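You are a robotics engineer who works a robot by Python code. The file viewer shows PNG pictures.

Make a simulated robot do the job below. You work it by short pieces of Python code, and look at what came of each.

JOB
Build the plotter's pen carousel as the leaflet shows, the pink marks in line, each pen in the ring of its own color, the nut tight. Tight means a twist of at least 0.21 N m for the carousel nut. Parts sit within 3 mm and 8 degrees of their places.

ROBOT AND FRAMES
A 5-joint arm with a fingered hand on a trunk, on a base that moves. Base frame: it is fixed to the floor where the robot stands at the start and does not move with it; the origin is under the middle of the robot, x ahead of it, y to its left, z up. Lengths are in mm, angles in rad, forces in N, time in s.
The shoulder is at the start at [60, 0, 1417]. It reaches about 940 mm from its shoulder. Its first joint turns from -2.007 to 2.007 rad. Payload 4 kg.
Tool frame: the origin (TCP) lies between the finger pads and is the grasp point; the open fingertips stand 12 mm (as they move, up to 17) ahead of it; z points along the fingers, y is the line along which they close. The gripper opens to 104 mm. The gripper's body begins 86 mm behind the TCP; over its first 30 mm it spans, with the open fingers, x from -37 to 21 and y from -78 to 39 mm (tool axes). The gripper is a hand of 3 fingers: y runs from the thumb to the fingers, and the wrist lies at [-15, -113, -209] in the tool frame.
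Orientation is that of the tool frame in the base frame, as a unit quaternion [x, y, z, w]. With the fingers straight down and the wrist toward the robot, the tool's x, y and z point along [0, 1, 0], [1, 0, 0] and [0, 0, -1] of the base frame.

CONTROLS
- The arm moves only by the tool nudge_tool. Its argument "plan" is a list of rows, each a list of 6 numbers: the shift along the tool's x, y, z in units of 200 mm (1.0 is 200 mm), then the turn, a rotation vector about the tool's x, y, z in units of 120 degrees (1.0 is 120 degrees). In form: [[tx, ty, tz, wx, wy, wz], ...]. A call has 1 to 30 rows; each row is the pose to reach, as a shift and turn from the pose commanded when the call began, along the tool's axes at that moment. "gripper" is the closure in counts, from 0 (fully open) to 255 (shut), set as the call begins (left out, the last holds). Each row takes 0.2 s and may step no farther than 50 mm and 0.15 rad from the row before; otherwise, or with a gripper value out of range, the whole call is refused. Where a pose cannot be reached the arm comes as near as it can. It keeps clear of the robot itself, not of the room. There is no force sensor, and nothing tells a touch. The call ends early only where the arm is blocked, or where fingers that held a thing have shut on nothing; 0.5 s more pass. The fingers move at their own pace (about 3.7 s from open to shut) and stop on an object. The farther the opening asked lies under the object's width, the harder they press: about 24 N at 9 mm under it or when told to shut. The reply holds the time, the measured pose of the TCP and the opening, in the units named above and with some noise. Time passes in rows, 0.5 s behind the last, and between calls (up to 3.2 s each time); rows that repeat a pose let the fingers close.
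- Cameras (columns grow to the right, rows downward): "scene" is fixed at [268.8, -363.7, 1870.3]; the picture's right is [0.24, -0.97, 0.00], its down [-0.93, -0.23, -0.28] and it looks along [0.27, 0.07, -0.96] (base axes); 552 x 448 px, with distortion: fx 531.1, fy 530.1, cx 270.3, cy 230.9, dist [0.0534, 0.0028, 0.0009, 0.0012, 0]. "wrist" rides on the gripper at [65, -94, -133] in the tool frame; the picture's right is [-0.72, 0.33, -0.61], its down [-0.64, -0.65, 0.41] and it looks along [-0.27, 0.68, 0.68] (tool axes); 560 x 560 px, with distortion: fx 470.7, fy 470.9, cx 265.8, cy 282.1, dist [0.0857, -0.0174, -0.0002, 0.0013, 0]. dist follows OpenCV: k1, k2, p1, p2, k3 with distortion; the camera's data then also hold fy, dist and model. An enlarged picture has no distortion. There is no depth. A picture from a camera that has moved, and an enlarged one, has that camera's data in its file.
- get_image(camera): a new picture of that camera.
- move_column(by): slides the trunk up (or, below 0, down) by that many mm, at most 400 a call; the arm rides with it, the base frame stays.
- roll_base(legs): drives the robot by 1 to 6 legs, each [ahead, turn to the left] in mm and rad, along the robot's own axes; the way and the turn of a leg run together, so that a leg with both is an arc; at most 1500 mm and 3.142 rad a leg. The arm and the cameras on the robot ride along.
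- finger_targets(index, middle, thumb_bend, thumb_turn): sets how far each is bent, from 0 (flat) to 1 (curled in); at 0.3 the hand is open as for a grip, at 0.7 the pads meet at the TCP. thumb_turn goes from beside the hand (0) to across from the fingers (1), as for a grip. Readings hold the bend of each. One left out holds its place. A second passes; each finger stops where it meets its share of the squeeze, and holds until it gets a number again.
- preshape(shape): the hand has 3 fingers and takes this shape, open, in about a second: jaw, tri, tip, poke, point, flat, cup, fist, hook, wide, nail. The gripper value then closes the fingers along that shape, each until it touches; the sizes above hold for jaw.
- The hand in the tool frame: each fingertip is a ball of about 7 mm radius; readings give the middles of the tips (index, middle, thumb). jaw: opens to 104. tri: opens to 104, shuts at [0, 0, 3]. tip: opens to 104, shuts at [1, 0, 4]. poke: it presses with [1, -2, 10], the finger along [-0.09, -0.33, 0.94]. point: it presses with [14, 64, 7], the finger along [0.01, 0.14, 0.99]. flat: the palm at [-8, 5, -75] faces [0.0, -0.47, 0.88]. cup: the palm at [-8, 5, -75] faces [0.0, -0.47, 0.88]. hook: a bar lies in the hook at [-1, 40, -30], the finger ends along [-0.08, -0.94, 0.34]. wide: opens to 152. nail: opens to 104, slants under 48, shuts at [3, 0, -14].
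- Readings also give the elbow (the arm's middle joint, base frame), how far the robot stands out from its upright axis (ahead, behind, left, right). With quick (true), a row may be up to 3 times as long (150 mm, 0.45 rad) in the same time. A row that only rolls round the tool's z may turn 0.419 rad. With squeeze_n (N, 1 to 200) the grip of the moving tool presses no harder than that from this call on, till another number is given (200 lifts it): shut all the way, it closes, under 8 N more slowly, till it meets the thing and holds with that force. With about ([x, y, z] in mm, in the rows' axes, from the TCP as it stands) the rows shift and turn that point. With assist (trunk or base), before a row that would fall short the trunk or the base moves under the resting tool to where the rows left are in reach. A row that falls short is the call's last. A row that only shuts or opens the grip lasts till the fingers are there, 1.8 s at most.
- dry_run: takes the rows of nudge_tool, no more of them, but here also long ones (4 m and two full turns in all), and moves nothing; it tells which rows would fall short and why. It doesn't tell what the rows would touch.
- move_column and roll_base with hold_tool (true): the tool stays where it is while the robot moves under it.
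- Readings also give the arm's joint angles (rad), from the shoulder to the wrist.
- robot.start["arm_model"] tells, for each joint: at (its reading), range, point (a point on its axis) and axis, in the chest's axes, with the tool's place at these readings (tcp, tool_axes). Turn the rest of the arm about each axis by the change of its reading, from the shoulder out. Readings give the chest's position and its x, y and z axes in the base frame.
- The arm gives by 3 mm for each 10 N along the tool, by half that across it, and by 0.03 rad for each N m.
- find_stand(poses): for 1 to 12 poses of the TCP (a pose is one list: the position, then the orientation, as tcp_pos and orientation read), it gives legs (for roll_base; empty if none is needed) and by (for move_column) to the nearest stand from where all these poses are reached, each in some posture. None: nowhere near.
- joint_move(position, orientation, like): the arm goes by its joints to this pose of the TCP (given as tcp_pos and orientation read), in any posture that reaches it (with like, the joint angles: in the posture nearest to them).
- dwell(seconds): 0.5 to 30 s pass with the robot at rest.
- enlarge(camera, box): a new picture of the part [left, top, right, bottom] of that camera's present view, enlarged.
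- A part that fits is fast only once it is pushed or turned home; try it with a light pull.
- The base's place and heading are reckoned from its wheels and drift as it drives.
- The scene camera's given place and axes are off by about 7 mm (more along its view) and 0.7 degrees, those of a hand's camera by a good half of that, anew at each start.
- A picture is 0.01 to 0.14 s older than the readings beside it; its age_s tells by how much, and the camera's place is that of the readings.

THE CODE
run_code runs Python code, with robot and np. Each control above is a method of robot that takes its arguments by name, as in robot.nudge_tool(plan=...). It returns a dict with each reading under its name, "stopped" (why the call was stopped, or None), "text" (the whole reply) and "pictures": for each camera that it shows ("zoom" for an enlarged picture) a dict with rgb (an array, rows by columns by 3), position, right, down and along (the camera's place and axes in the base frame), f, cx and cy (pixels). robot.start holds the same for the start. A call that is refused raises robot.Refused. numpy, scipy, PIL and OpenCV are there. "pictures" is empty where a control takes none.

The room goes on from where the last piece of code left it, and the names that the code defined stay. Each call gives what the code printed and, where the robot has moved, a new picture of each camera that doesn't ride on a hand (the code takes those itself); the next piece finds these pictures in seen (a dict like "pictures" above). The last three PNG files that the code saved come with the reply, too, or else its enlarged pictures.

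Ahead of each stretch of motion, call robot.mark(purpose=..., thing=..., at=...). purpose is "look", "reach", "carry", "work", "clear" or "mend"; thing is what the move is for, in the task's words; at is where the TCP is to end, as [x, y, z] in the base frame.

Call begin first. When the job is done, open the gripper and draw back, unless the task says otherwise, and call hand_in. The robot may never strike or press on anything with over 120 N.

Request:
begin()

```text
The code runs in /workdir/runs/start0.
clock: 0.0
tcp_pos: [310.1, -136.4, 955.7]
orientation: [0.857, 0.454, 0.136, 0.203]
opening: 103.4
shape: jaw
bend: [0.3, 0.3, 0.3, 0.97]
fingertips: [[5.9, 57.9, 4.0], [-10.3, 58.6, 3.6], [0.7, -58.9, 2.2]]
joint angles: [0.562, 1.682, 0.0, 2.33, 0.0, -2.011, 0.056]
elbow: [342.3, -176.0, 1345.2]
trunk travel left (down, up): [-930.0, 60.0]
robot x, y, heading: [0.6, 0.5, -0.003]
stands out: [426.0, 286.0, 326.0, 326.0]
chest position: [1.1, 0.6, 1418.0]
chest axes: [[1.0, 0.0, 0.0], [0.0, 1.0, 0.0], [0.0, 0.0, 1.0]]
at 0 s; pictures: scene
```

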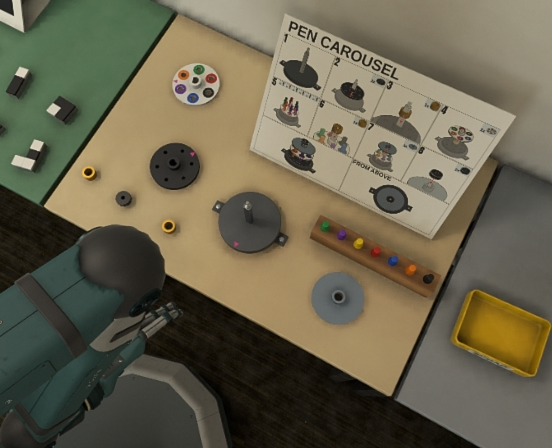

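```python
print(robot.start.keys())
for k,v in robot.start.items():
    if k not in('pictures',): print(k,v)
p=robot.start['pictures']['scene']
print({k:v for k,v in p.items() if k!='rgb'})
from PIL import Image
def zoom(cam,box,name=None):
    r=robot.enlarge(camera=cam,box=box)
    p=r['pictures']['zoom']
    if name: Image.fromarray(p['rgb']).save(name)
    return p
z=zoom('scene',[245,5,525,245],'leaf.png')
print({k:v for k,v in z.items() if k!='rgb'}, z['rgb'].shape)
```

```text
dict_keys(['stopped', 'text', 'clock', 'tcp_pos', 'orientation', 'opening', 'shape', 'bend', 'fingertips', 'joint angles', 'elbow', 'trunk travel left (down, up)', 'robot x, y, heading', 'stands out', 'chest position', 'chest axes', 'pictures', 'arm_model'])
stopped None
text clock: 0.0
tcp_pos: [310.1, -136.4, 955.7]
orientation: [0.857, 0.454, 0.136, 0.203]
opening: 103.4
shape: jaw
bend: [0.3, 0.3, 0.3, 0.97]
fingertips: [[5.9, 57.9, 4.0], [-10.3, 58.6, 3.6], [0.7, -58.9, 2.2]]
joint angles: [0.562, 1.682, 0.0, 2.33, 0.0, -2.011, 0.056]
elbow: [342.3, -176.0, 1345.2]
trunk travel left (down, up): [-930.0, 60.0]
robot x, y, heading: [0.6, 0.5, -0.003]
stands out: [426.0, 286.0, 326.0, 326.0]
chest position: [1.1, 0.6, 1418.0]
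chest axes: [[1.0, 0.0, 0.0], [0.0, 1.0, 0.0], [0.0, 0.0, 1.0]]
clock 0.0
tcp_pos [310.1, -136.4, 955.7]
orientation [0.857, 0.454, 0.136, 0.203]
opening 103.4
shape jaw
bend [0.3, 0.3, 0.3, 0.97]
fingertips [[5.9, 57.9, 4.0], [-10.3, 58.6, 3.6], [0.7, -58.9, 2.2]]
joint angles [0.562, 1.682, 0.0, 2.33, 0.0, -2.011, 0.056]
elbow [342.3, -176.0, 1345.2]
trunk travel left (down, up) [-930.0, 60.0]
robot x, y, heading [0.6, 0.5, -0.003]
stands out [426.0, 286.0, 326.0, 326.0]
chest position [1.1, 0.6, 1418.0]
chest axes [[1.0, 0.0, 0.0], [0.0, 1.0, 0.0], [0.0, 0.0, 1.0]]
arm_model {'at': [0.56165, 1.68302, 0.0, 2.33036, 0.0, -2.0101, 0.05515], 'range': [[-1.95477, 1.95477], [-0.31416, 2.70526], [0.0, 0.0], [0.03491, 2.56563], [0.0, 0.0], [-2.00713, 2.00713], [-3.00197, 3.00197]], 'point': [[60.0, 0.0, -99.9], [60.0, 0.0, 0.1], [145.6, -53.9, -11.3], [341.9, -177.4, -75.0], [288.7, -143.9, -176.7], [132.5, -45.6, -331.9], [186.3, -79.5, -361.2]], 'axis': [[0.0, 0.0, -1.0], [0.5326, 0.8464, 0.0], [0.0, 0.0, 0.0], [0.5326, 0.8464, 0.0], [0.0, 0.0, 0.0], [0.5326, 0.8464, 0.0], [0.7685, -0.4835, -0.4191]], 'slides': [False, False, False, False, False, False, False], 'tcp': [310.2, -137.4, -461.8], 'tool_axes': [[0.5513, 0.8328, 0.05], [0.7219, -0.5062, 0.4718], [0.4182, -0.224, -0.8803]]}
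{'position': array([ 268.8, -363.7, 1870.3]), 'right': array([ 0.2421, -0.9702,  0.    ]), 'down': array([-0.9322, -0.2326, -0.2772]), 'along': array([ 0.2689,  0.0671, -0.9608]), 'f': 531.1, 'cx': 270.3, 'cy': 230.9, 'fy': 530.1, 'dist': array([0.0534, 0.0028, 0.0009, 0.0012, 0.    ]), 'model': 'radial', 'age_s': 0.027}
{'position': array([ 268.8, -363.7, 1870.3]), 'right': array([ 0.2421, -0.9702,  0.    ]), 'down': array([-0.9322, -0.2326, -0.2772]), 'along': array([ 0.2689,  0.0671, -0.9608]), 'f': 1000.3, 'cx': 63.1, 'cy': 422.6, 'age_s': 0.027} (449, 552, 3)
at 0 s; pictures: leaf.png
```

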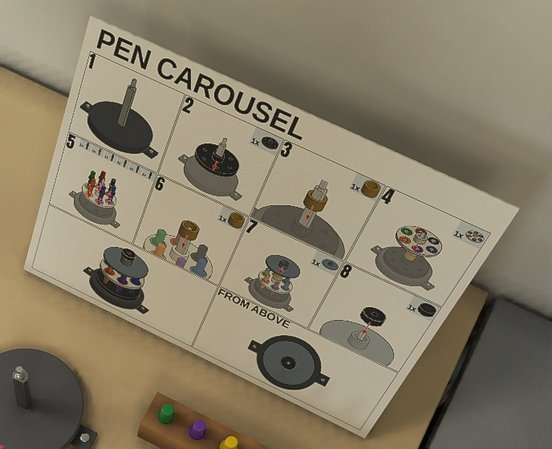

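```python
def zs(boxes,name,cam='scene',cols=2,scale=1.0):
    ims=[zoom(cam,b)['rgb'] for b in boxes]
    h=max(i.shape[0] for i in ims); w=max(i.shape[1] for i in ims)
    rows=(len(ims)+cols-1)//cols
    out=np.zeros((rows*h,cols*w,3),np.uint8)
    for k,i in enumerate(ims):
        out[(k//cols)*h:(k//cols)*h+i.shape[0],(k%cols)*w:(k%cols)*w+i.shape[1]]=i
    im=Image.fromarray(out)
    if scale!=1: im=im.resize((int(im.width*scale),int(im.height*scale)),Image.LANCZOS)
    im.save(name)
def bx(x,y,w=74,h=None):
    h=h or w*448/552
    return [x-w/2,y-h/2,x+w/2,y+h/2]
zs([bx(303,63),bx(355,86),bx(407,113),bx(465,138)],'a.png',scale=1.3)
zs([bx(291,104),bx(337,128),bx(386,150),bx(438,177)],'b.png',scale=1.3)
zs([bx(301,154),bx(388,191)],'c.png',scale=1.3)
```

```text
at 0 s; pictures: a.png, b.png, c.png
```

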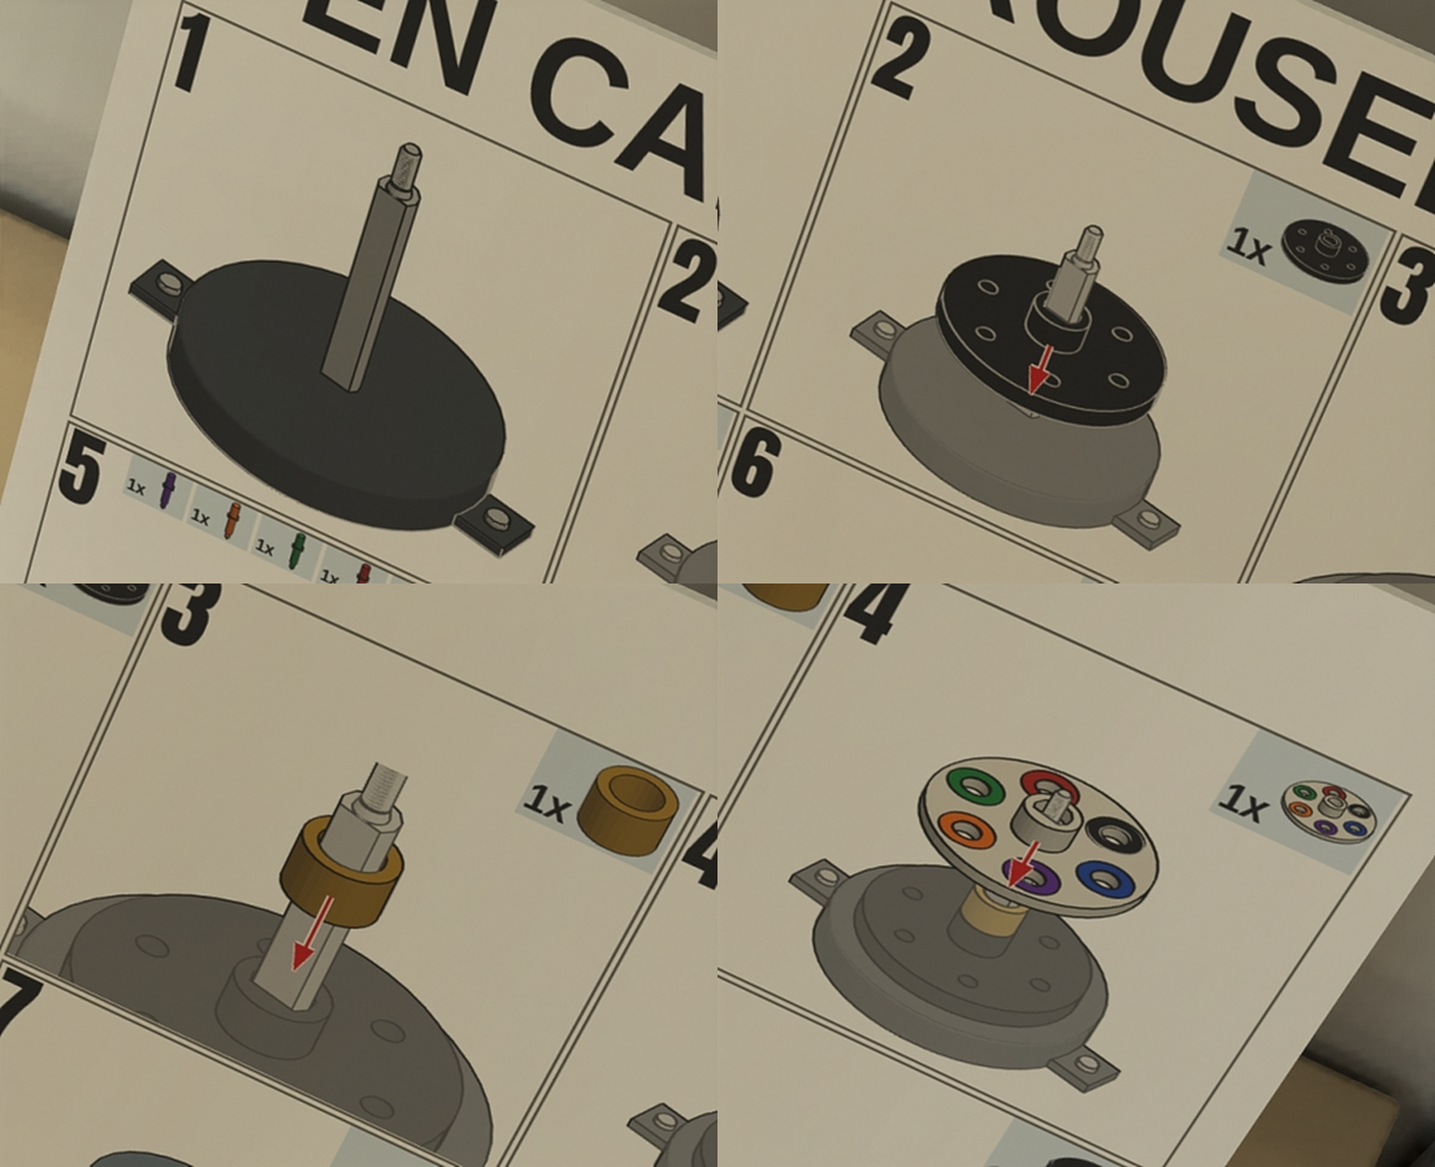

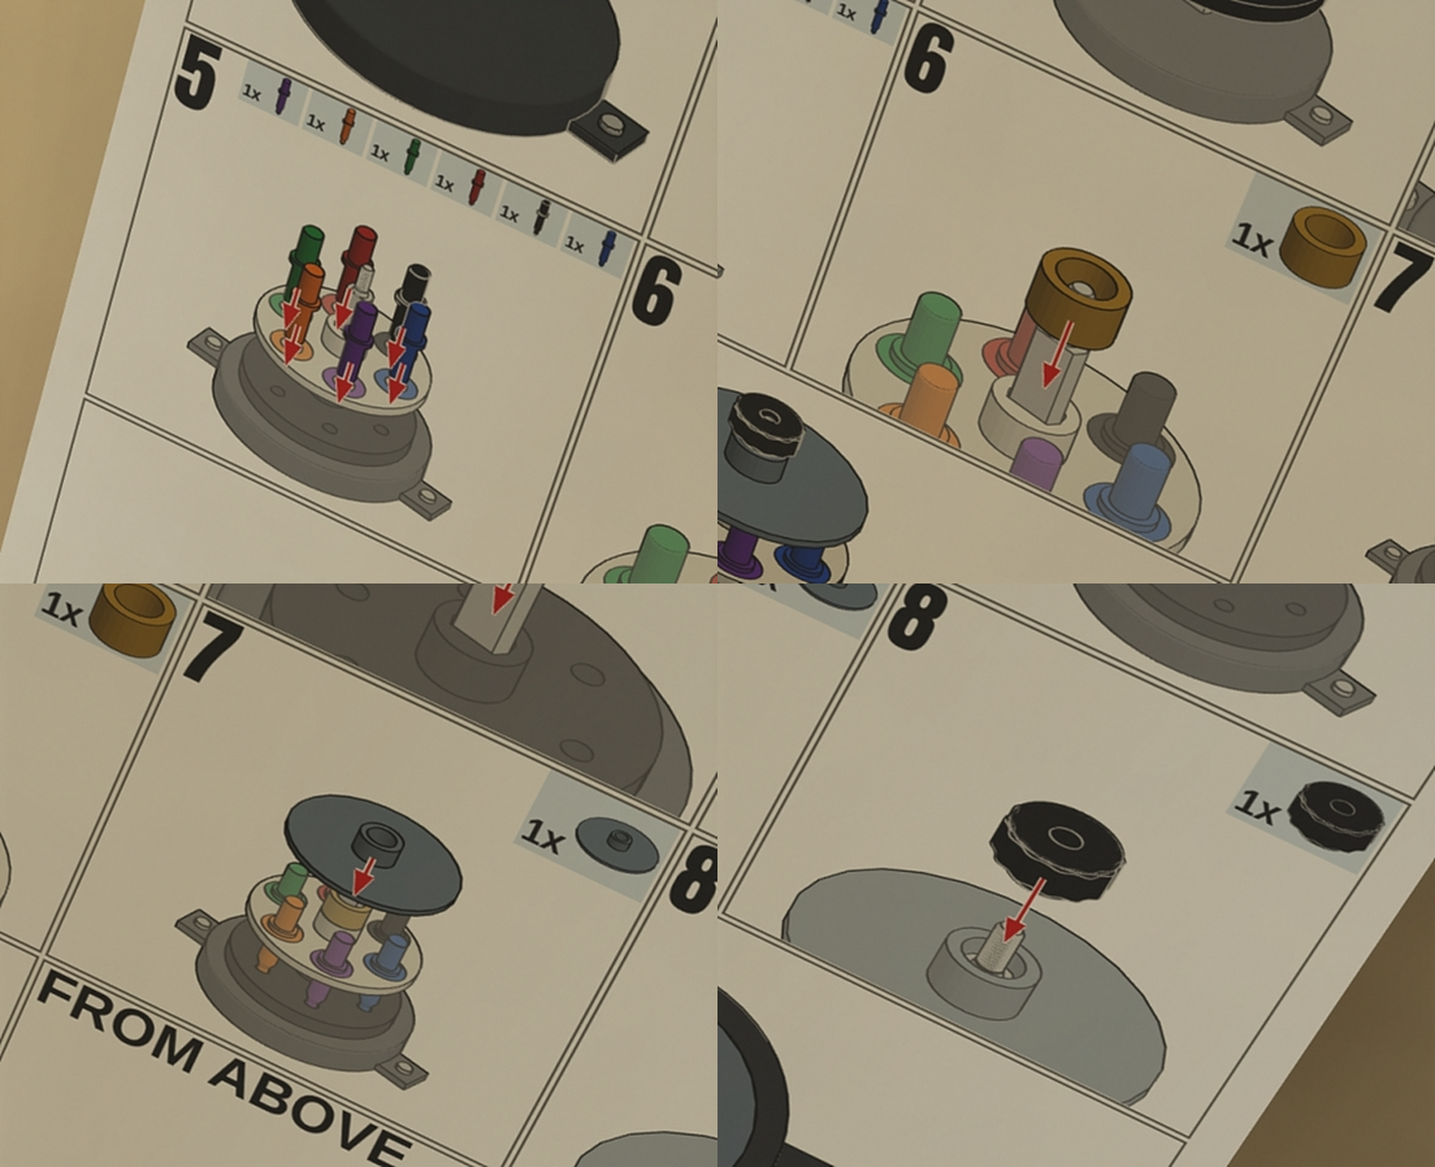

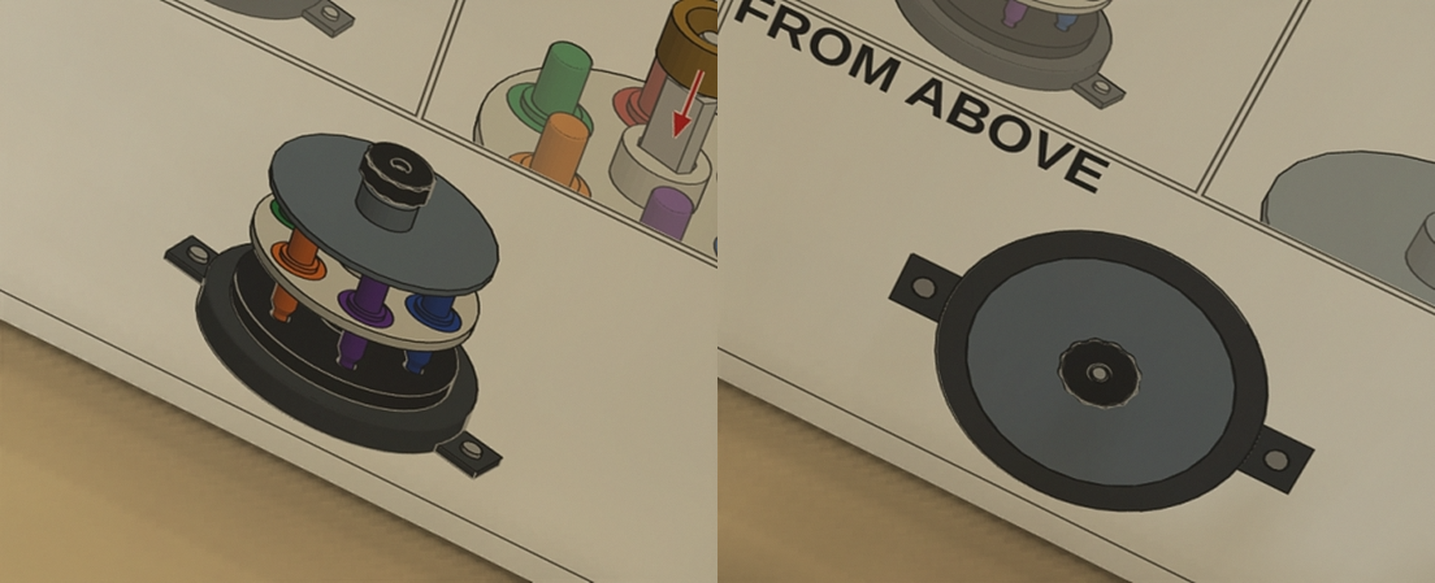

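```python
zs([bx(250,220,92),bx(175,165,74),bx(196,84,74),bx(338,297,80)],'a.png',scale=1.3)
zs([bx(107,187,70),bx(152,214,70),bx(345,238,80),bx(405,266,80)],'b.png',scale=1.3)
r=robot.get_image(camera='wrist'); p=r['pictures']['wrist']; Image.fromarray(p['rgb']).save('c.png')
print({k:v for k,v in p.items() if k!='rgb'})
```

```text
{'position': array([ 221.1,   -6.6, 1031. ]), 'right': array([-0.418 , -0.6271,  0.6572]), 'down': array([-0.6541, -0.2943, -0.6968]), 'along': array([ 0.6304, -0.7212, -0.2871]), 'f': 470.7, 'cx': 265.8, 'cy': 282.1, 'fy': 470.9, 'dist': array([ 0.0857, -0.0174, -0.0002,  0.0013,  0.    ]), 'model': 'radial', 'age_s': 0.02}
at 0 s; pictures: a.png, b.png, c.png
```

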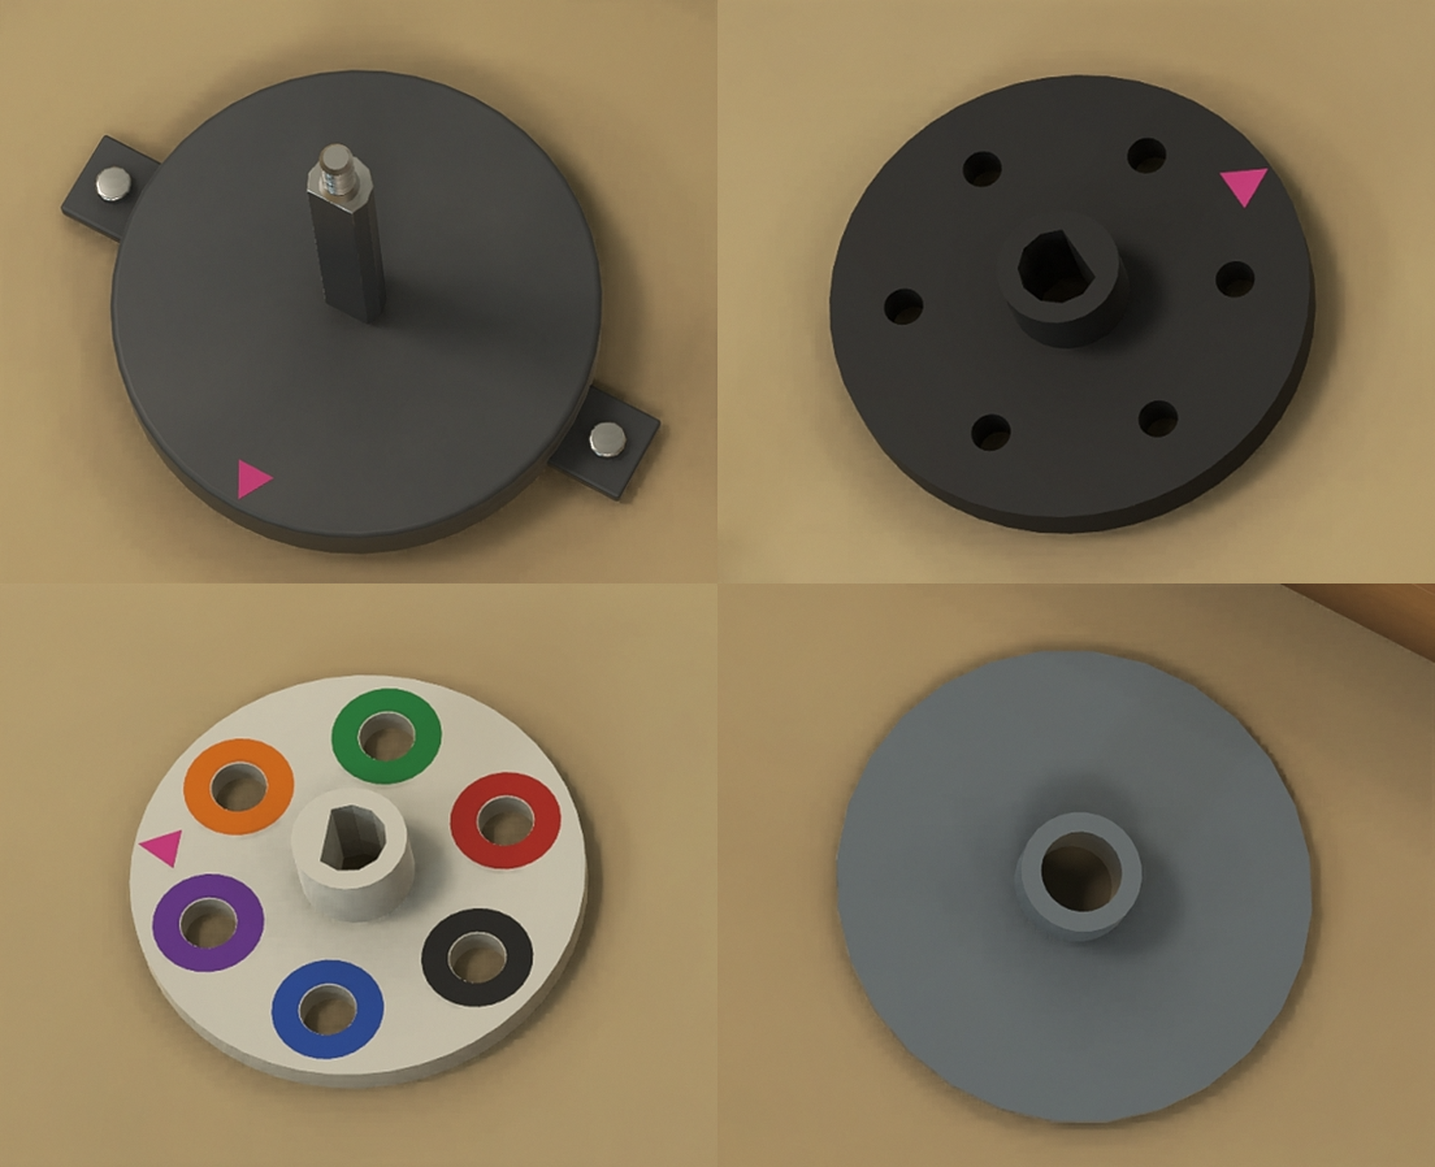

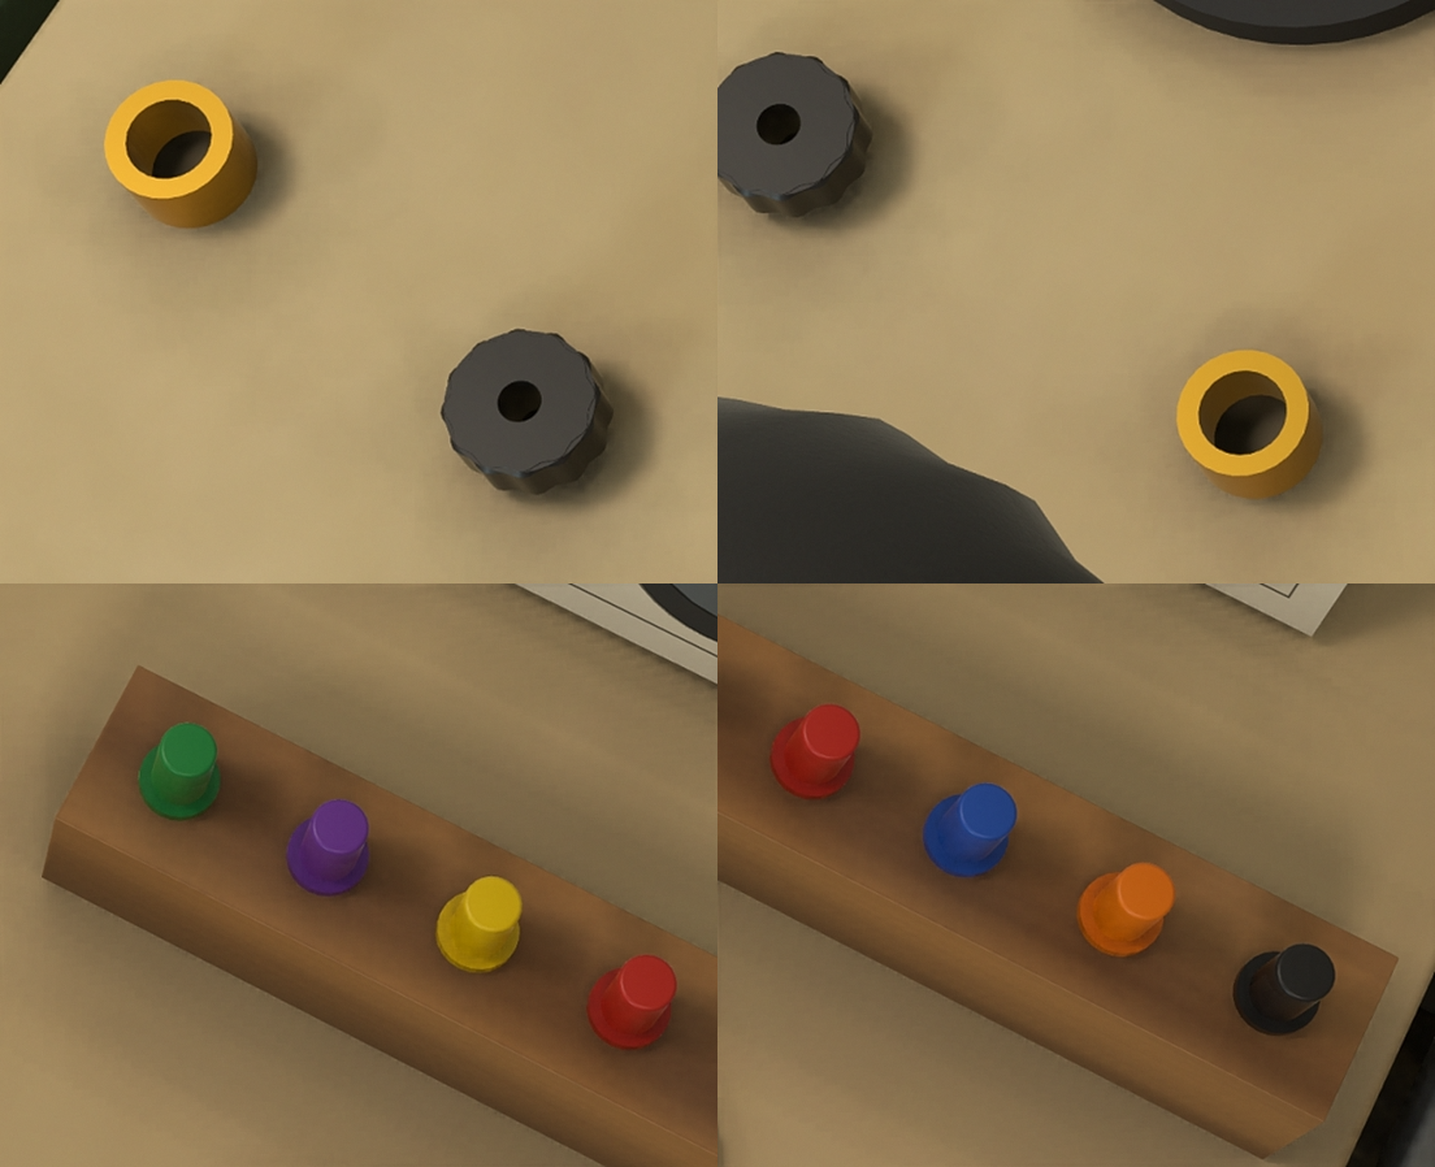

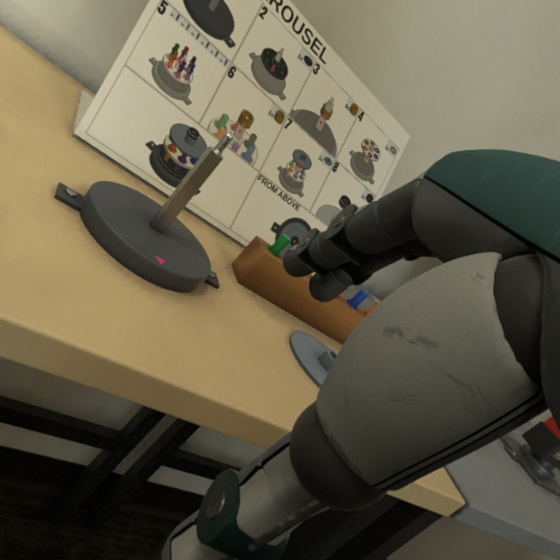

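```python
import cv2, pickle, time
from scipy.spatial.transform import Rotation as Rot
from scipy.optimize import least_squares
from scipy import ndimage as ndi
np.set_printoptions(precision=3,suppress=True,linewidth=160)
P={}
def mont(ims,name,cols=2,scale=1.0):
    h=max(i.shape[0] for i in ims); w=max(i.shape[1] for i in ims)
    rows=(len(ims)+cols-1)//cols
    out=np.zeros((rows*h,cols*w,3),np.uint8)
    for k,i in enumerate(ims):
        out[(k//cols)*h:(k//cols)*h+i.shape[0],(k%cols)*w:(k%cols)*w+i.shape[1]]=i
    im=Image.fromarray(out)
    if scale!=1: im=im.resize((int(im.width*scale),int(im.height*scale)),Image.LANCZOS)
    im.save(name)
def wb(x,y,w): return [x-w/2,y-w/2,x+w/2,y+w/2]
P['w0_base']=zoom('wrist',wb(145,210,200))
P['w0_tip']=zoom('wrist',wb(205,170,93))
P['w0_fing']=zoom('wrist',wb(300,270,150))
P['w0_cov']=zoom('wrist',wb(320,345,120))
for k in P: print(k,P[k]['position'],P[k]['along'],P[k]['right'],P[k]['f'],P[k]['cx'],P[k]['cy'],P[k]['rgb'].shape)
mont([P[k]['rgb'] for k in P],'a.png')
```

```text
w0_base [ 221.1   -6.6 1031. ] [ 0.63  -0.721 -0.287] [-0.418 -0.627  0.657] 1331.5 616.5 481.1 (560, 560, 3)
w0_tip [ 221.1   -6.6 1031. ] [ 0.63  -0.721 -0.287] [-0.418 -0.627  0.657] 2847.7 646.0 952.0 (560, 560, 3)
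w0_fing [ 221.1   -6.6 1031. ] [ 0.63  -0.721 -0.287] [-0.418 -0.627  0.657] 1762.8 153.0 324.9 (560, 560, 3)
w0_cov [ 221.1   -6.6 1031. ] [ 0.63  -0.721 -0.287] [-0.418 -0.627  0.657] 2209.5 26.9 -13.6 (560, 560, 3)
at 0 s; pictures: a.png
```

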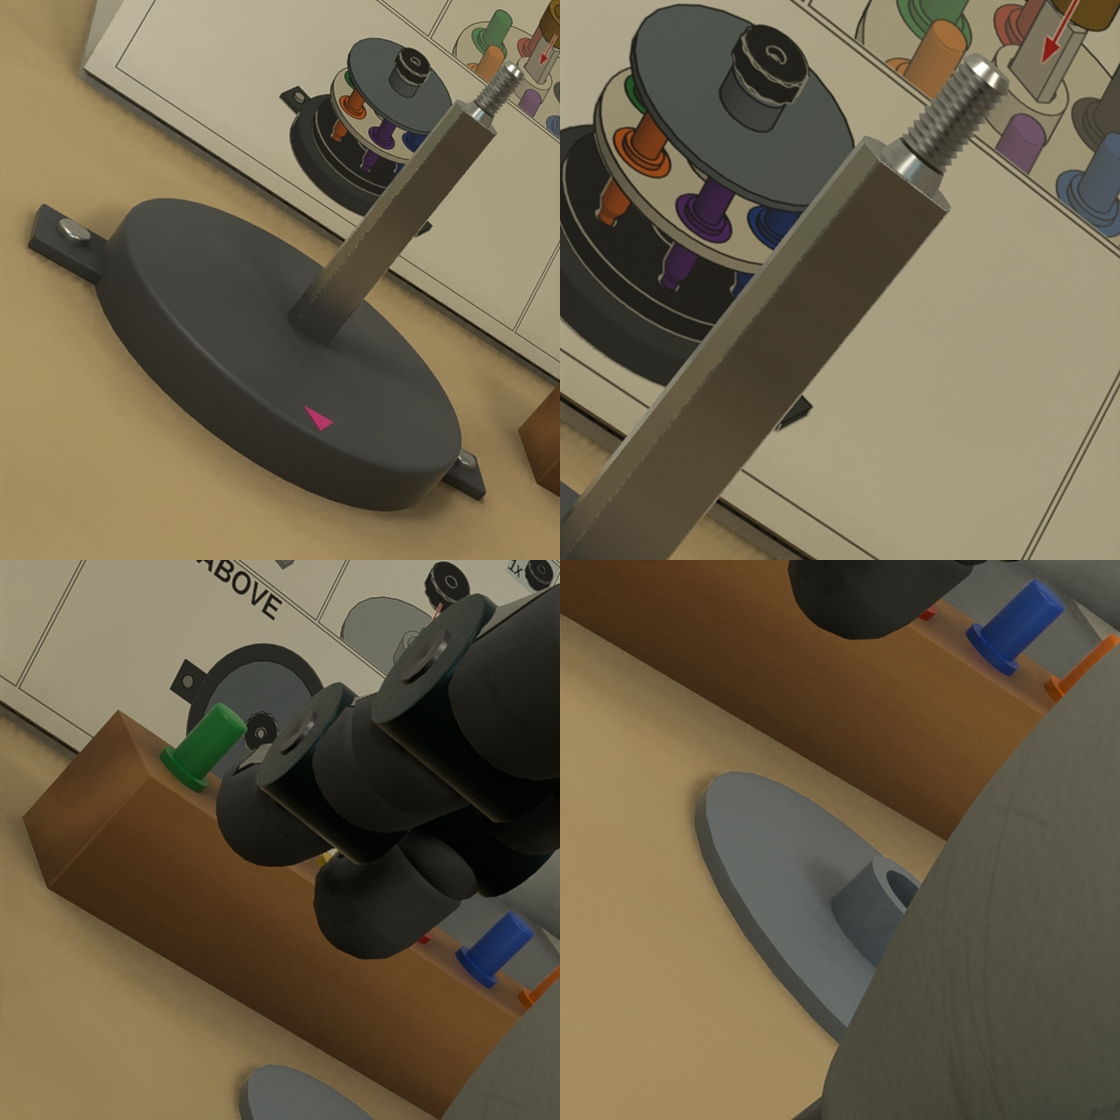

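```python
P['s_base']=zoom('scene',bx(250,220,92))
P['s_black']=zoom('scene',bx(175,165,74))
P['s_white']=zoom('scene',bx(196,84,74))
P['s_cover']=zoom('scene',bx(338,297,80))
P['s_sp1']=zoom('scene',bx(107,187,70))
P['s_sp2']=zoom('scene',bx(152,214,70))
P['s_pen1']=zoom('scene',bx(345,238,80))
P['s_pen2']=zoom('scene',bx(405,266,80))
P['s_hand']=zoom('scene',bx(155,322,74))
def ray(p,u,v):
    x=(u-p['cx'])/p['f']; y=(v-p['cy'])/p.get('fy',p['f'])
    if 'dist' in p:
        K=np.array([[p['f'],0,p['cx']],[0,p['fy'],p['cy']],[0,0,1.]])
        x,y=cv2.undistortPoints(np.array([[[u,v]]],float),K,p['dist'])[0,0]
    d=p['along']+x*p['right']+y*p['down']
    return p['position'],d/np.linalg.norm(d)
def proj(p,X):
    X=np.atleast_2d(X)-p['position']
    c=np.stack([X@p['right'],X@p['down'],X@p['along']],1)
    x=c[:,0]/c[:,2]; y=c[:,1]/c[:,2]
    if 'dist' in p:
        k1,k2,p1,p2,k3=p['dist']; r2=x*x+y*y; s=1+k1*r2+k2*r2**2+k3*r2**3
        x,y=x*s+2*p1*x*y+p2*(r2+2*x*x), y*s+p1*(r2+2*y*y)+2*p2*x*y
    return np.stack([p['cx']+p['f']*x,p['cy']+p.get('fy',p['f'])*y],1)
def onz(p,u,v,z):
    o,d=ray(p,u,v); return o+d*(z-o[2])/d[2]
def tri(*obs):
    A=np.zeros((3,3));b=np.zeros(3);rs=[ray(*o) for o in obs]
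    for o,d in rs:
        M=np.eye(3)-np.outer(d,d);A+=M;b+=M@o
    X=np.linalg.solve(A,b)
    return X,[round(float(np.linalg.norm(np.cross(X-o,d))),2) for o,d in rs]
s=1/1.3
print('screwL',tri((P['s_base'],113*s,183*s),(P['w0_base'],75,229)))
print('screwR',tri((P['s_base'],607*s,439*s),(P['w0_base'],466,457)))
print('tip',tri((P['s_base'],336*s,158*s),(P['w0_tip'],990-560,68)))
print('mark',tri((P['s_base'],239*s,498*s),(P['w0_base'],320,431)))
print('green',tri((P['s_pen1'],189*s,749*s-448),(P['w0_fing'],233,717-560)))
print('blue',tri((P['s_pen2'],988*s-552,811*s-448),(P['w0_fing'],520,925-560)))
print('rack top',tri((P['s_pen1'],57*s,817*s-448),(P['w0_fing'],149,780-560)))
print('rack bot',tri((P['s_pen1'],42*s,877*s-448),(P['w0_fing'],48,887-560)))
mont([P['s_hand']['rgb']],'a.png',cols=1,scale=2)
for i in range(3):
    r=robot.get_image(camera='wrist'); print(r['text'][:600])
```

```text
screwL (array([ 580.252, -173.773,  862.925]), [7.42, 7.42])
screwR (array([ 544.143, -315.796,  864.484]), [5.26, 5.26])
tip (array([ 562.206, -243.815,  981.045]), [6.61, 6.61])
mark (array([ 505.113, -230.259,  872.83 ]), [5.84, 5.84])
green (array([ 573.958, -391.581,  928.915]), [4.92, 4.92])
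blue (array([ 538.227, -527.907,  929.924]), [3.29, 3.29])
rack top (array([ 560.447, -368.739,  903.595]), [4.67, 4.67])
rack bot (array([ 560.249, -368.611,  858.411]), [5.3, 5.3])
taken
taken
taken
at 0 s; pictures: a.png
```

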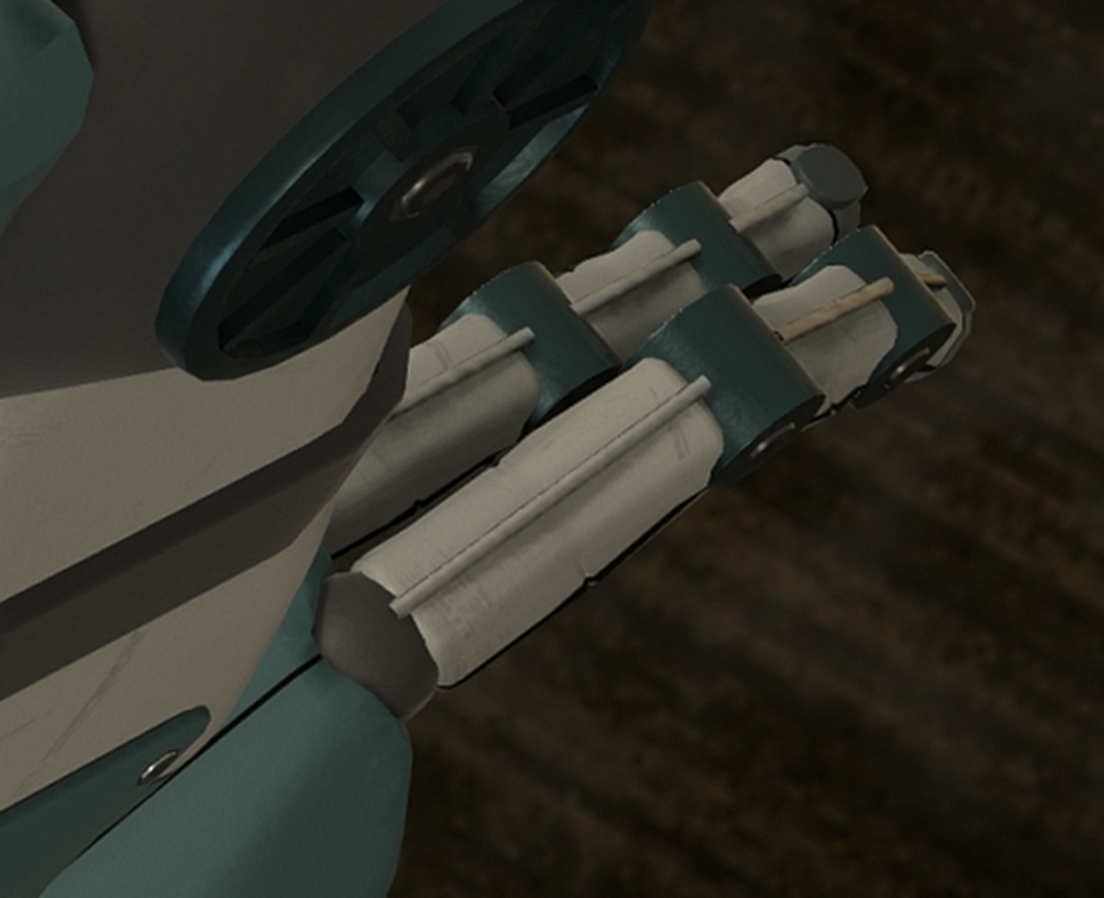

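```python
def circ(c,r,z,a):
    a=np.asarray(a); return np.stack([c[0]+r*np.cos(a),c[1]+r*np.sin(a),np.full(a.shape,z,float)],1)
def edge_pts(p,uv,n,search=5,thr=4,sig=0.8):
    img=ndi.gaussian_filter(p['rgb'].astype(float),(sig,sig,0))
    t=np.arange(-search,search+.01,.25); out=[];idx=[]
    H,W=img.shape[:2]
    for i,(q,nn) in enumerate(zip(uv,n)):
        xs=q[0]+t*nn[0]; ys=q[1]+t*nn[1]
        if xs.min()<1 or ys.min()<1 or xs.max()>W-2 or ys.max()>H-2: continue
        pr=np.stack([ndi.map_coordinates(img[...,c],[ys,xs],order=1) for c in range(3)],1)
        g=np.linalg.norm(ndi.gaussian_filter1d(pr,2,axis=0,order=1,mode='nearest'),axis=1)*4
        k=g.argmax()
        if g[k]<thr or k<2 or k>len(t)-3: continue
        d=(g[k-1]-g[k+1])/(2*(g[k-1]-2*g[k]+g[k+1])+1e-9)
        out.append(q+(t[k]+d*.25)*nn); idx.append(i)
    return np.array(out).reshape(-1,2),idx
def circ_edges(p,c,r,z,a0=0,a1=360,n=60,search=5,thr=4,sig=0.8):
    a=np.radians(np.linspace(a0,a1,n,endpoint=(a1-a0)<360))
    uv=proj(p,circ(c,r,z,a)); tg=proj(p,circ(c,r,z,a+1e-3))-uv
    nn=np.stack([tg[:,1],-tg[:,0]],1); nn/=np.linalg.norm(nn,axis=1)[:,None]
    return edge_pts(p,uv,nn,search,thr,sig)[0]
def backz(p,uv,z):
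    return np.array([onz(p,u,v,z) for u,v in uv])
def fit_circle(p,u,v,r,z,a0=0,a1=360,search=6,thr=3,fixr=False,n=60,sig=0.8):
    c=onz(p,u,v,z)[:2]
    for it,sr in enumerate([search,max(2.5,search/2),2.5]):
        e=circ_edges(p,c,r,z,a0,a1,n,sr,thr,sig); X=backz(p,e,z)[:,:2]
        f=lambda x: np.linalg.norm(X-x[:2],axis=1)-(r if fixr else x[2])
        s=least_squares(f,[*c,r],loss='cauchy',f_scale=0.15); c=s.x[:2]
        if not fixr: r=s.x[2]
    good=np.abs(s.fun)<0.45
    return dict(c=c,r=r,z=z,e=e[good],rms=np.sqrt(np.mean(s.fun[good]**2)),n=good.sum())
def draw(p,pts=[],curves=[],sc=2):
    im=cv2.resize(p['rgb'],None,fx=sc,fy=sc,interpolation=cv2.INTER_CUBIC)
    for cu in curves:
        uv=(proj(p,cu)+.5)*sc-.5
        cv2.polylines(im,[np.round(uv*16).astype(np.int32)],False,(0,255,255),1,cv2.LINE_AA,4)
    for e in pts:
        for q in np.atleast_2d(e): cv2.circle(im,tuple(np.round(((np.array(q)+.5)*sc-.5)*16).astype(int)),20,(255,0,0),-1,cv2.LINE_AA,4)
    return im
F={}
def FC(name,pic,u,v,r,z,**k):
    f=fit_circle(P[pic],u,v,r,z,**k); f['pic']=pic; F[(pic,name)]=f
    print(pic,name,f['c'],round(f['r'],2),'z',z,'rms',round(f['rms'],2),f['n']); return f
zt=855
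for i,(u,v) in enumerate([(1147,155),(982,168),(903,306),(991,432),(1158,418),(1235,279)]):
    FC('kh%d'%i,'s_black',u*s-552,v*s,4,zt+8,thr=2)
FC('krim','s_black',1069*s-552,295*s,51,zt+8,a0=-40,a1=120)
FC('krimb','s_black',1076*s-552,309*s,51,zt,a0=140,a1=300)
FC('khub','s_black',1058*s-552,267*s,12.8,zt+22,a0=120,a1=330,thr=1.5,search=3)
for i,(u,v) in enumerate([(208,922),(328,1009),(477,957),(505,820),(386,735),(239,786)]):
    FC('wr%d'%i,'s_white',u*s,v*s-448,12.3,zt+6)
FC('wrim','s_white',357*s,875*s-448,51,zt+6,a0=-50,a1=100)
FC('whub','s_white',350*s,838*s-448,12.8,zt+20,search=3,thr=2)
FC('chub','s_cover',1081*s-552,872*s-448,13,zt+18,search=3,thr=2)
FC('cbore','s_cover',1081*s-552,872*s-448,8.6,zt+18,search=3,thr=2)
FC('crim','s_cover',1074*s-552,885*s-448,52,zt+4,a0=-110,a1=50)
FC('s1o','s_sp1',169*s,139*s,12.5,zt+16,search=3)
FC('s1i','s_sp1',169*s,139*s,8.5,zt+16,search=3)
FC('s1b','s_sp1',193*s,168*s,12.5,zt,search=4,a0=150,a1=310)
FC('s2o','s_sp2',1243*s-552,412*s,12.5,zt+16,search=3)
FC('s2i','s_sp2',1243*s-552,412*s,8.5,zt+16,search=3)
FC('s2b','s_sp2',1256*s-552,436*s,12.5,zt,search=4,a0=150,a1=310)
FC('nh','s_sp1',519*s,401*s,4.3,zt+14,search=3)
mont([draw(P[k],[f['e'] for (pk,n),f in F.items() if pk==k],sc=1.3) for k in ['s_black','s_white','s_cover','s_sp1']],'a.png')
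```

```text
s_black kh0 [673.467 -75.79 ] 4.08 z 863 rms 0.02 60
s_black kh1 [662.024 -42.857] 4.08 z 863 rms 0.02 60
s_black kh2 [627.916 -36.088] 4.08 z 863 rms 0.02 60
s_black kh3 [605.214 -62.266] 4.09 z 863 rms 0.01 60
s_black kh4 [616.639 -95.248] 4.09 z 863 rms 0.02 60
s_black kh5 [ 650.784 -101.996] 4.09 z 863 rms 0.02 60
s_black krim [638.941 -69.358] 50.6 z 863 rms 0.04 60
s_black krimb [638.985 -69.371] 50.51 z 855 rms 0.04 60
s_black khub [639.376 -69.024] 12.66 z 877 rms 0.04 60
s_white wr0 [811.43  -30.557] 12.23 z 861 rms 0.05 60
s_white wr1 [797.286 -62.089] 12.23 z 861 rms 0.05 60
s_white wr2 [817.544 -90.404] 12.22 z 861 rms 0.05 60
s_white wr3 [851.927 -87.146] 12.21 z 861 rms 0.05 60
s_white wr4 [866.04  -55.619] 12.22 z 861 rms 0.05 60
s_white wr5 [845.789 -27.336] 12.21 z 861 rms 0.05 60
s_white wrim [830.934 -59.314] 50.51 z 861 rms 0.04 60
s_white whub [831.376 -58.965] 12.58 z 875 rms 0.09 59
s_cover chub [ 454.079 -449.808] 12.62 z 873 rms 0.05 59
s_cover cbore [ 454.094 -449.807] 8.43 z 873 rms 0.03 60
s_cover crim [ 453.909 -450.03 ] 50.4 z 859 rms 0.09 60
s_sp1 s1o [579.79   91.389] 12.51 z 871 rms 0.04 60
s_sp1 s1i [579.807  91.401] 8.35 z 871 rms 0.03 60
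s_sp1 s1b [579.83   91.438] 12.49 z 855 rms 0.06 60
s_sp2 s2o [510.42 -97.24] 12.55 z 871 rms 0.03 60
s_sp2 s2i [510.431 -97.228] 8.38 z 871 rms 0.03 60
s_sp2 s2b [510.387 -97.317] 12.51 z 855 rms 0.07 60
s_sp1 nh [545.042   7.964] 4.23 z 869 rms 0.02 60
at 0 s; pictures: a.png
```

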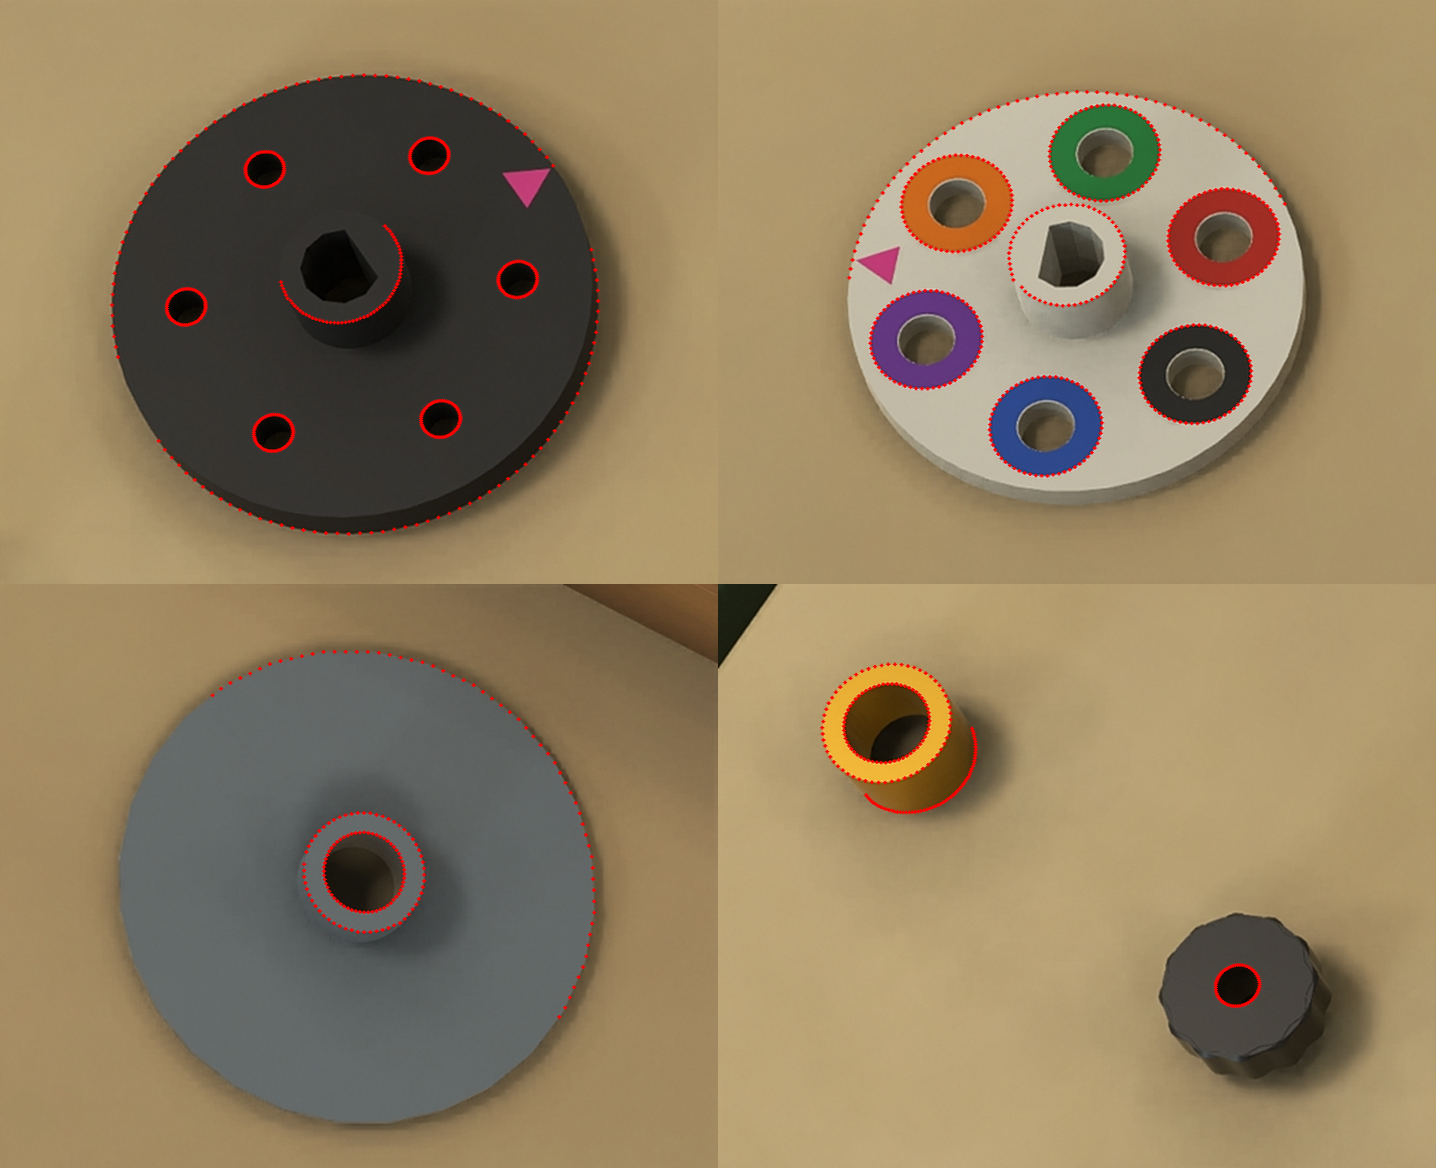

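```python
am=robot.start['arm_model']
def orth(M):
    U,_,Vt=np.linalg.svd(M); return U@Vt
Rt0=orth(np.array(am['tool_axes']).T); q0=np.array(am['at'])
Rz=lambda a:Rot.from_rotvec([0,0,a]).as_matrix()
Ry=lambda a:Rot.from_rotvec([0,a,0]).as_matrix()
Rx=lambda a:Rot.from_rotvec([a,0,0]).as_matrix()
RT=(Rz(-q0[0])@Ry(q0[1]+q0[3]+q0[5])@Rz(q0[6])).T@Rt0
WR=Rt0.T@(np.array(am['point'][5])-np.array(am['tcp']))
AX=RT.T@[0,0,1.]
print(RT,WR,AX,Rt0.T@np.array(am['axis'][6]))
SH=np.array([60.,0,0])
def pose_pr(pos,pitch,roll,g=(0,0,0)):
    """tool pose (tcp,R,alpha) with tool point g at pos, given pitch and roll"""
    pos=np.array(pos,float); g=np.array(g,float)
    Rl=Ry(pitch)@Rz(roll)@RT
    off=(Rl@(g-WR))[1]
    d=pos-SH; al=np.arctan2(d[1],d[0])-np.arcsin(off/np.hypot(d[0],d[1]))
    R=Rz(al)@Rl
    return pos-R@g,R,al
def pr_of(p,R):
    w=p+R@WR-SH; al=np.arctan2(w[1],w[0])
    M=Rz(-al)@R@RT.T
    pitch=np.arctan2(M[0,2],M[2,2])%(2*np.pi)
    N=Ry(-pitch)@M
    return pitch,np.arctan2(N[1,0],N[0,0]),al,np.arcsin(M[1,2])
RD=np.array([[0,1,0],[1,0,0],[0,0,-1.]]).T
def pr_psi(psi,phi=0,dl=0):
    """closing line yawed psi (deg) from the arm plane; phi: tool tilt, fingers lower; dl: closing line's slant in the tool"""
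    psi,phi,dl=np.radians([psi,phi,dl])
    def Rb(b): return Rz(psi)@RD@Rx(phi-dl)@Ry(b)@Rx(dl)
    from scipy.optimize import brentq
    b=brentq(lambda b:(Rb(b)@AX)[1],-1.5,1.5)
    M=Rb(b)@RT.T
    pitch=np.arctan2(M[0,2],M[2,2])%(2*np.pi); N=Ry(-pitch)@M
    return pitch,np.arctan2(N[1,0],N[0,0]),b
for a in [0,27,-27]: print(a,np.degrees(pr_psi(a)),np.degrees(pr_psi(a,8)))
p_m=np.array(robot.start['tcp_pos']); R_m=Rot.from_quat(robot.start['orientation']).as_matrix()
print(pr_of(p_m,R_m), np.degrees(Rot.from_matrix(R_m.T@Rt0).as_rotvec()))
CMD=[np.array([310.1,-136.9,955.5]),Rt0.copy()]
def rows_of(poses,ref=None):
    p0,R0=ref or CMD
    return [[*map(float,R0.T@(p-p0)/200),*map(float,Rot.from_matrix(R0.T@R).as_rotvec()/np.radians(120))] for p,R in poses]
pt,ro,b=pr_psi(27)
T=pose_pr([639,-69,1100],pt,ro)
p0,r0,_,_=pr_of(*CMD)
path=[pose_pr(CMD[0]+(np.array([639,-69,1100])-CMD[0])*t,p0+(pt-p0)*t,r0+(ro-r0)*t)[:2] for t in np.linspace(0,1,13)[1:]]
r=robot.dry_run(plan=rows_of(path)); print(r)
r=robot.dry_run(plan=rows_of([(T[0],Rz(0.05)@T[1])])); print(r['text'])
r=robot.dry_run(plan=rows_of(path+[(T[0],Rz(a)@T[1]) for a in (0.02,0.04,0.06,0.1,0.15,0.2,0.3)])); print(r['text'])
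S0=robot.start['pictures']['scene']
for uv in [(45,205),(392,396),(178,15),(251,150),(431,238)]: print(onz(S0,*uv,855))
print(tri((S0,516,117),(p,409,136)))
```

```text
[[ 0.    -0.799  0.602]
 [ 1.     0.    -0.   ]
 [-0.     0.602  0.799]] [ -15.02  -113.469 -209.231] [-0.     0.602  0.799] [0.    0.602 0.799]
0 [143.001   0.004   0.001] [151.001   0.004   0.001]
27 [137.514 -34.638 -22.577] [146.609 -34.254 -18.23 ]
-27 [137.514  34.646  22.578] [146.609  34.261  18.231]
(np.float64(2.0039116690971697), np.float64(0.058042545259272806), np.float64(-0.5515696923325213), np.float64(-0.009155869599890199)) [-0.035  0.048  0.06 ]
{'stopped': None, 'text': 'every row is in reach\nfingertips at the last pose, as now bent (base frame): [[692.0, -45.0, 1095.0], [698.0, -59.0, 1101.0], [584.0, -91.0, 1098.0]]', 'every row is in reach': '', 'fingertips at the last pose, as now bent (base frame)': [[692.0, -45.0, 1095.0], [698.0, -59.0, 1101.0], [584.0, -91.0, 1098.0]], 'pictures': {}}
would fall short: row 1 (row 1: the arm can't take that pose from this posture; short by 344.0 mm and 1.047 rad; no clear posture reaches the last pose from here; with assist the robot looks for a place from which the rows are in reach)
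fingertips at the last pose, as now bent (base frame): [[690.0, -42.0, 1095.0], [698.0, -56.0, 1101.0], [585.0, -94.0, 1098.0]]
would fall short: row 16, 17, 18, 19 (row 16: the arm can't take that pose from this posture; short by 3.0 mm and 0.07 rad; no clear posture reaches the last pose from here; it does with the tool turned by [-0.157, 0.192, -0.105] rad about the base axes; with assist the robot looks for a place from which the rows are in reach)
fingertips at the last pose, as now bent (base frame): [[682.0, -30.0, 1095.0], [693.0, -42.0, 1101.0], [593.0, -106.0, 1098.0]]
[496.362 157.906 855.   ]
[ 303.941 -581.867  855.   ]
[990.609  28.949 855.   ]
[ 713.433 -211.359  855.   ]
[ 615.539 -603.505  855.   ]
(array([ 751.638, -630.738, 1122.502]), [5.28, 5.28])
at 0 s; pictures: scene
```

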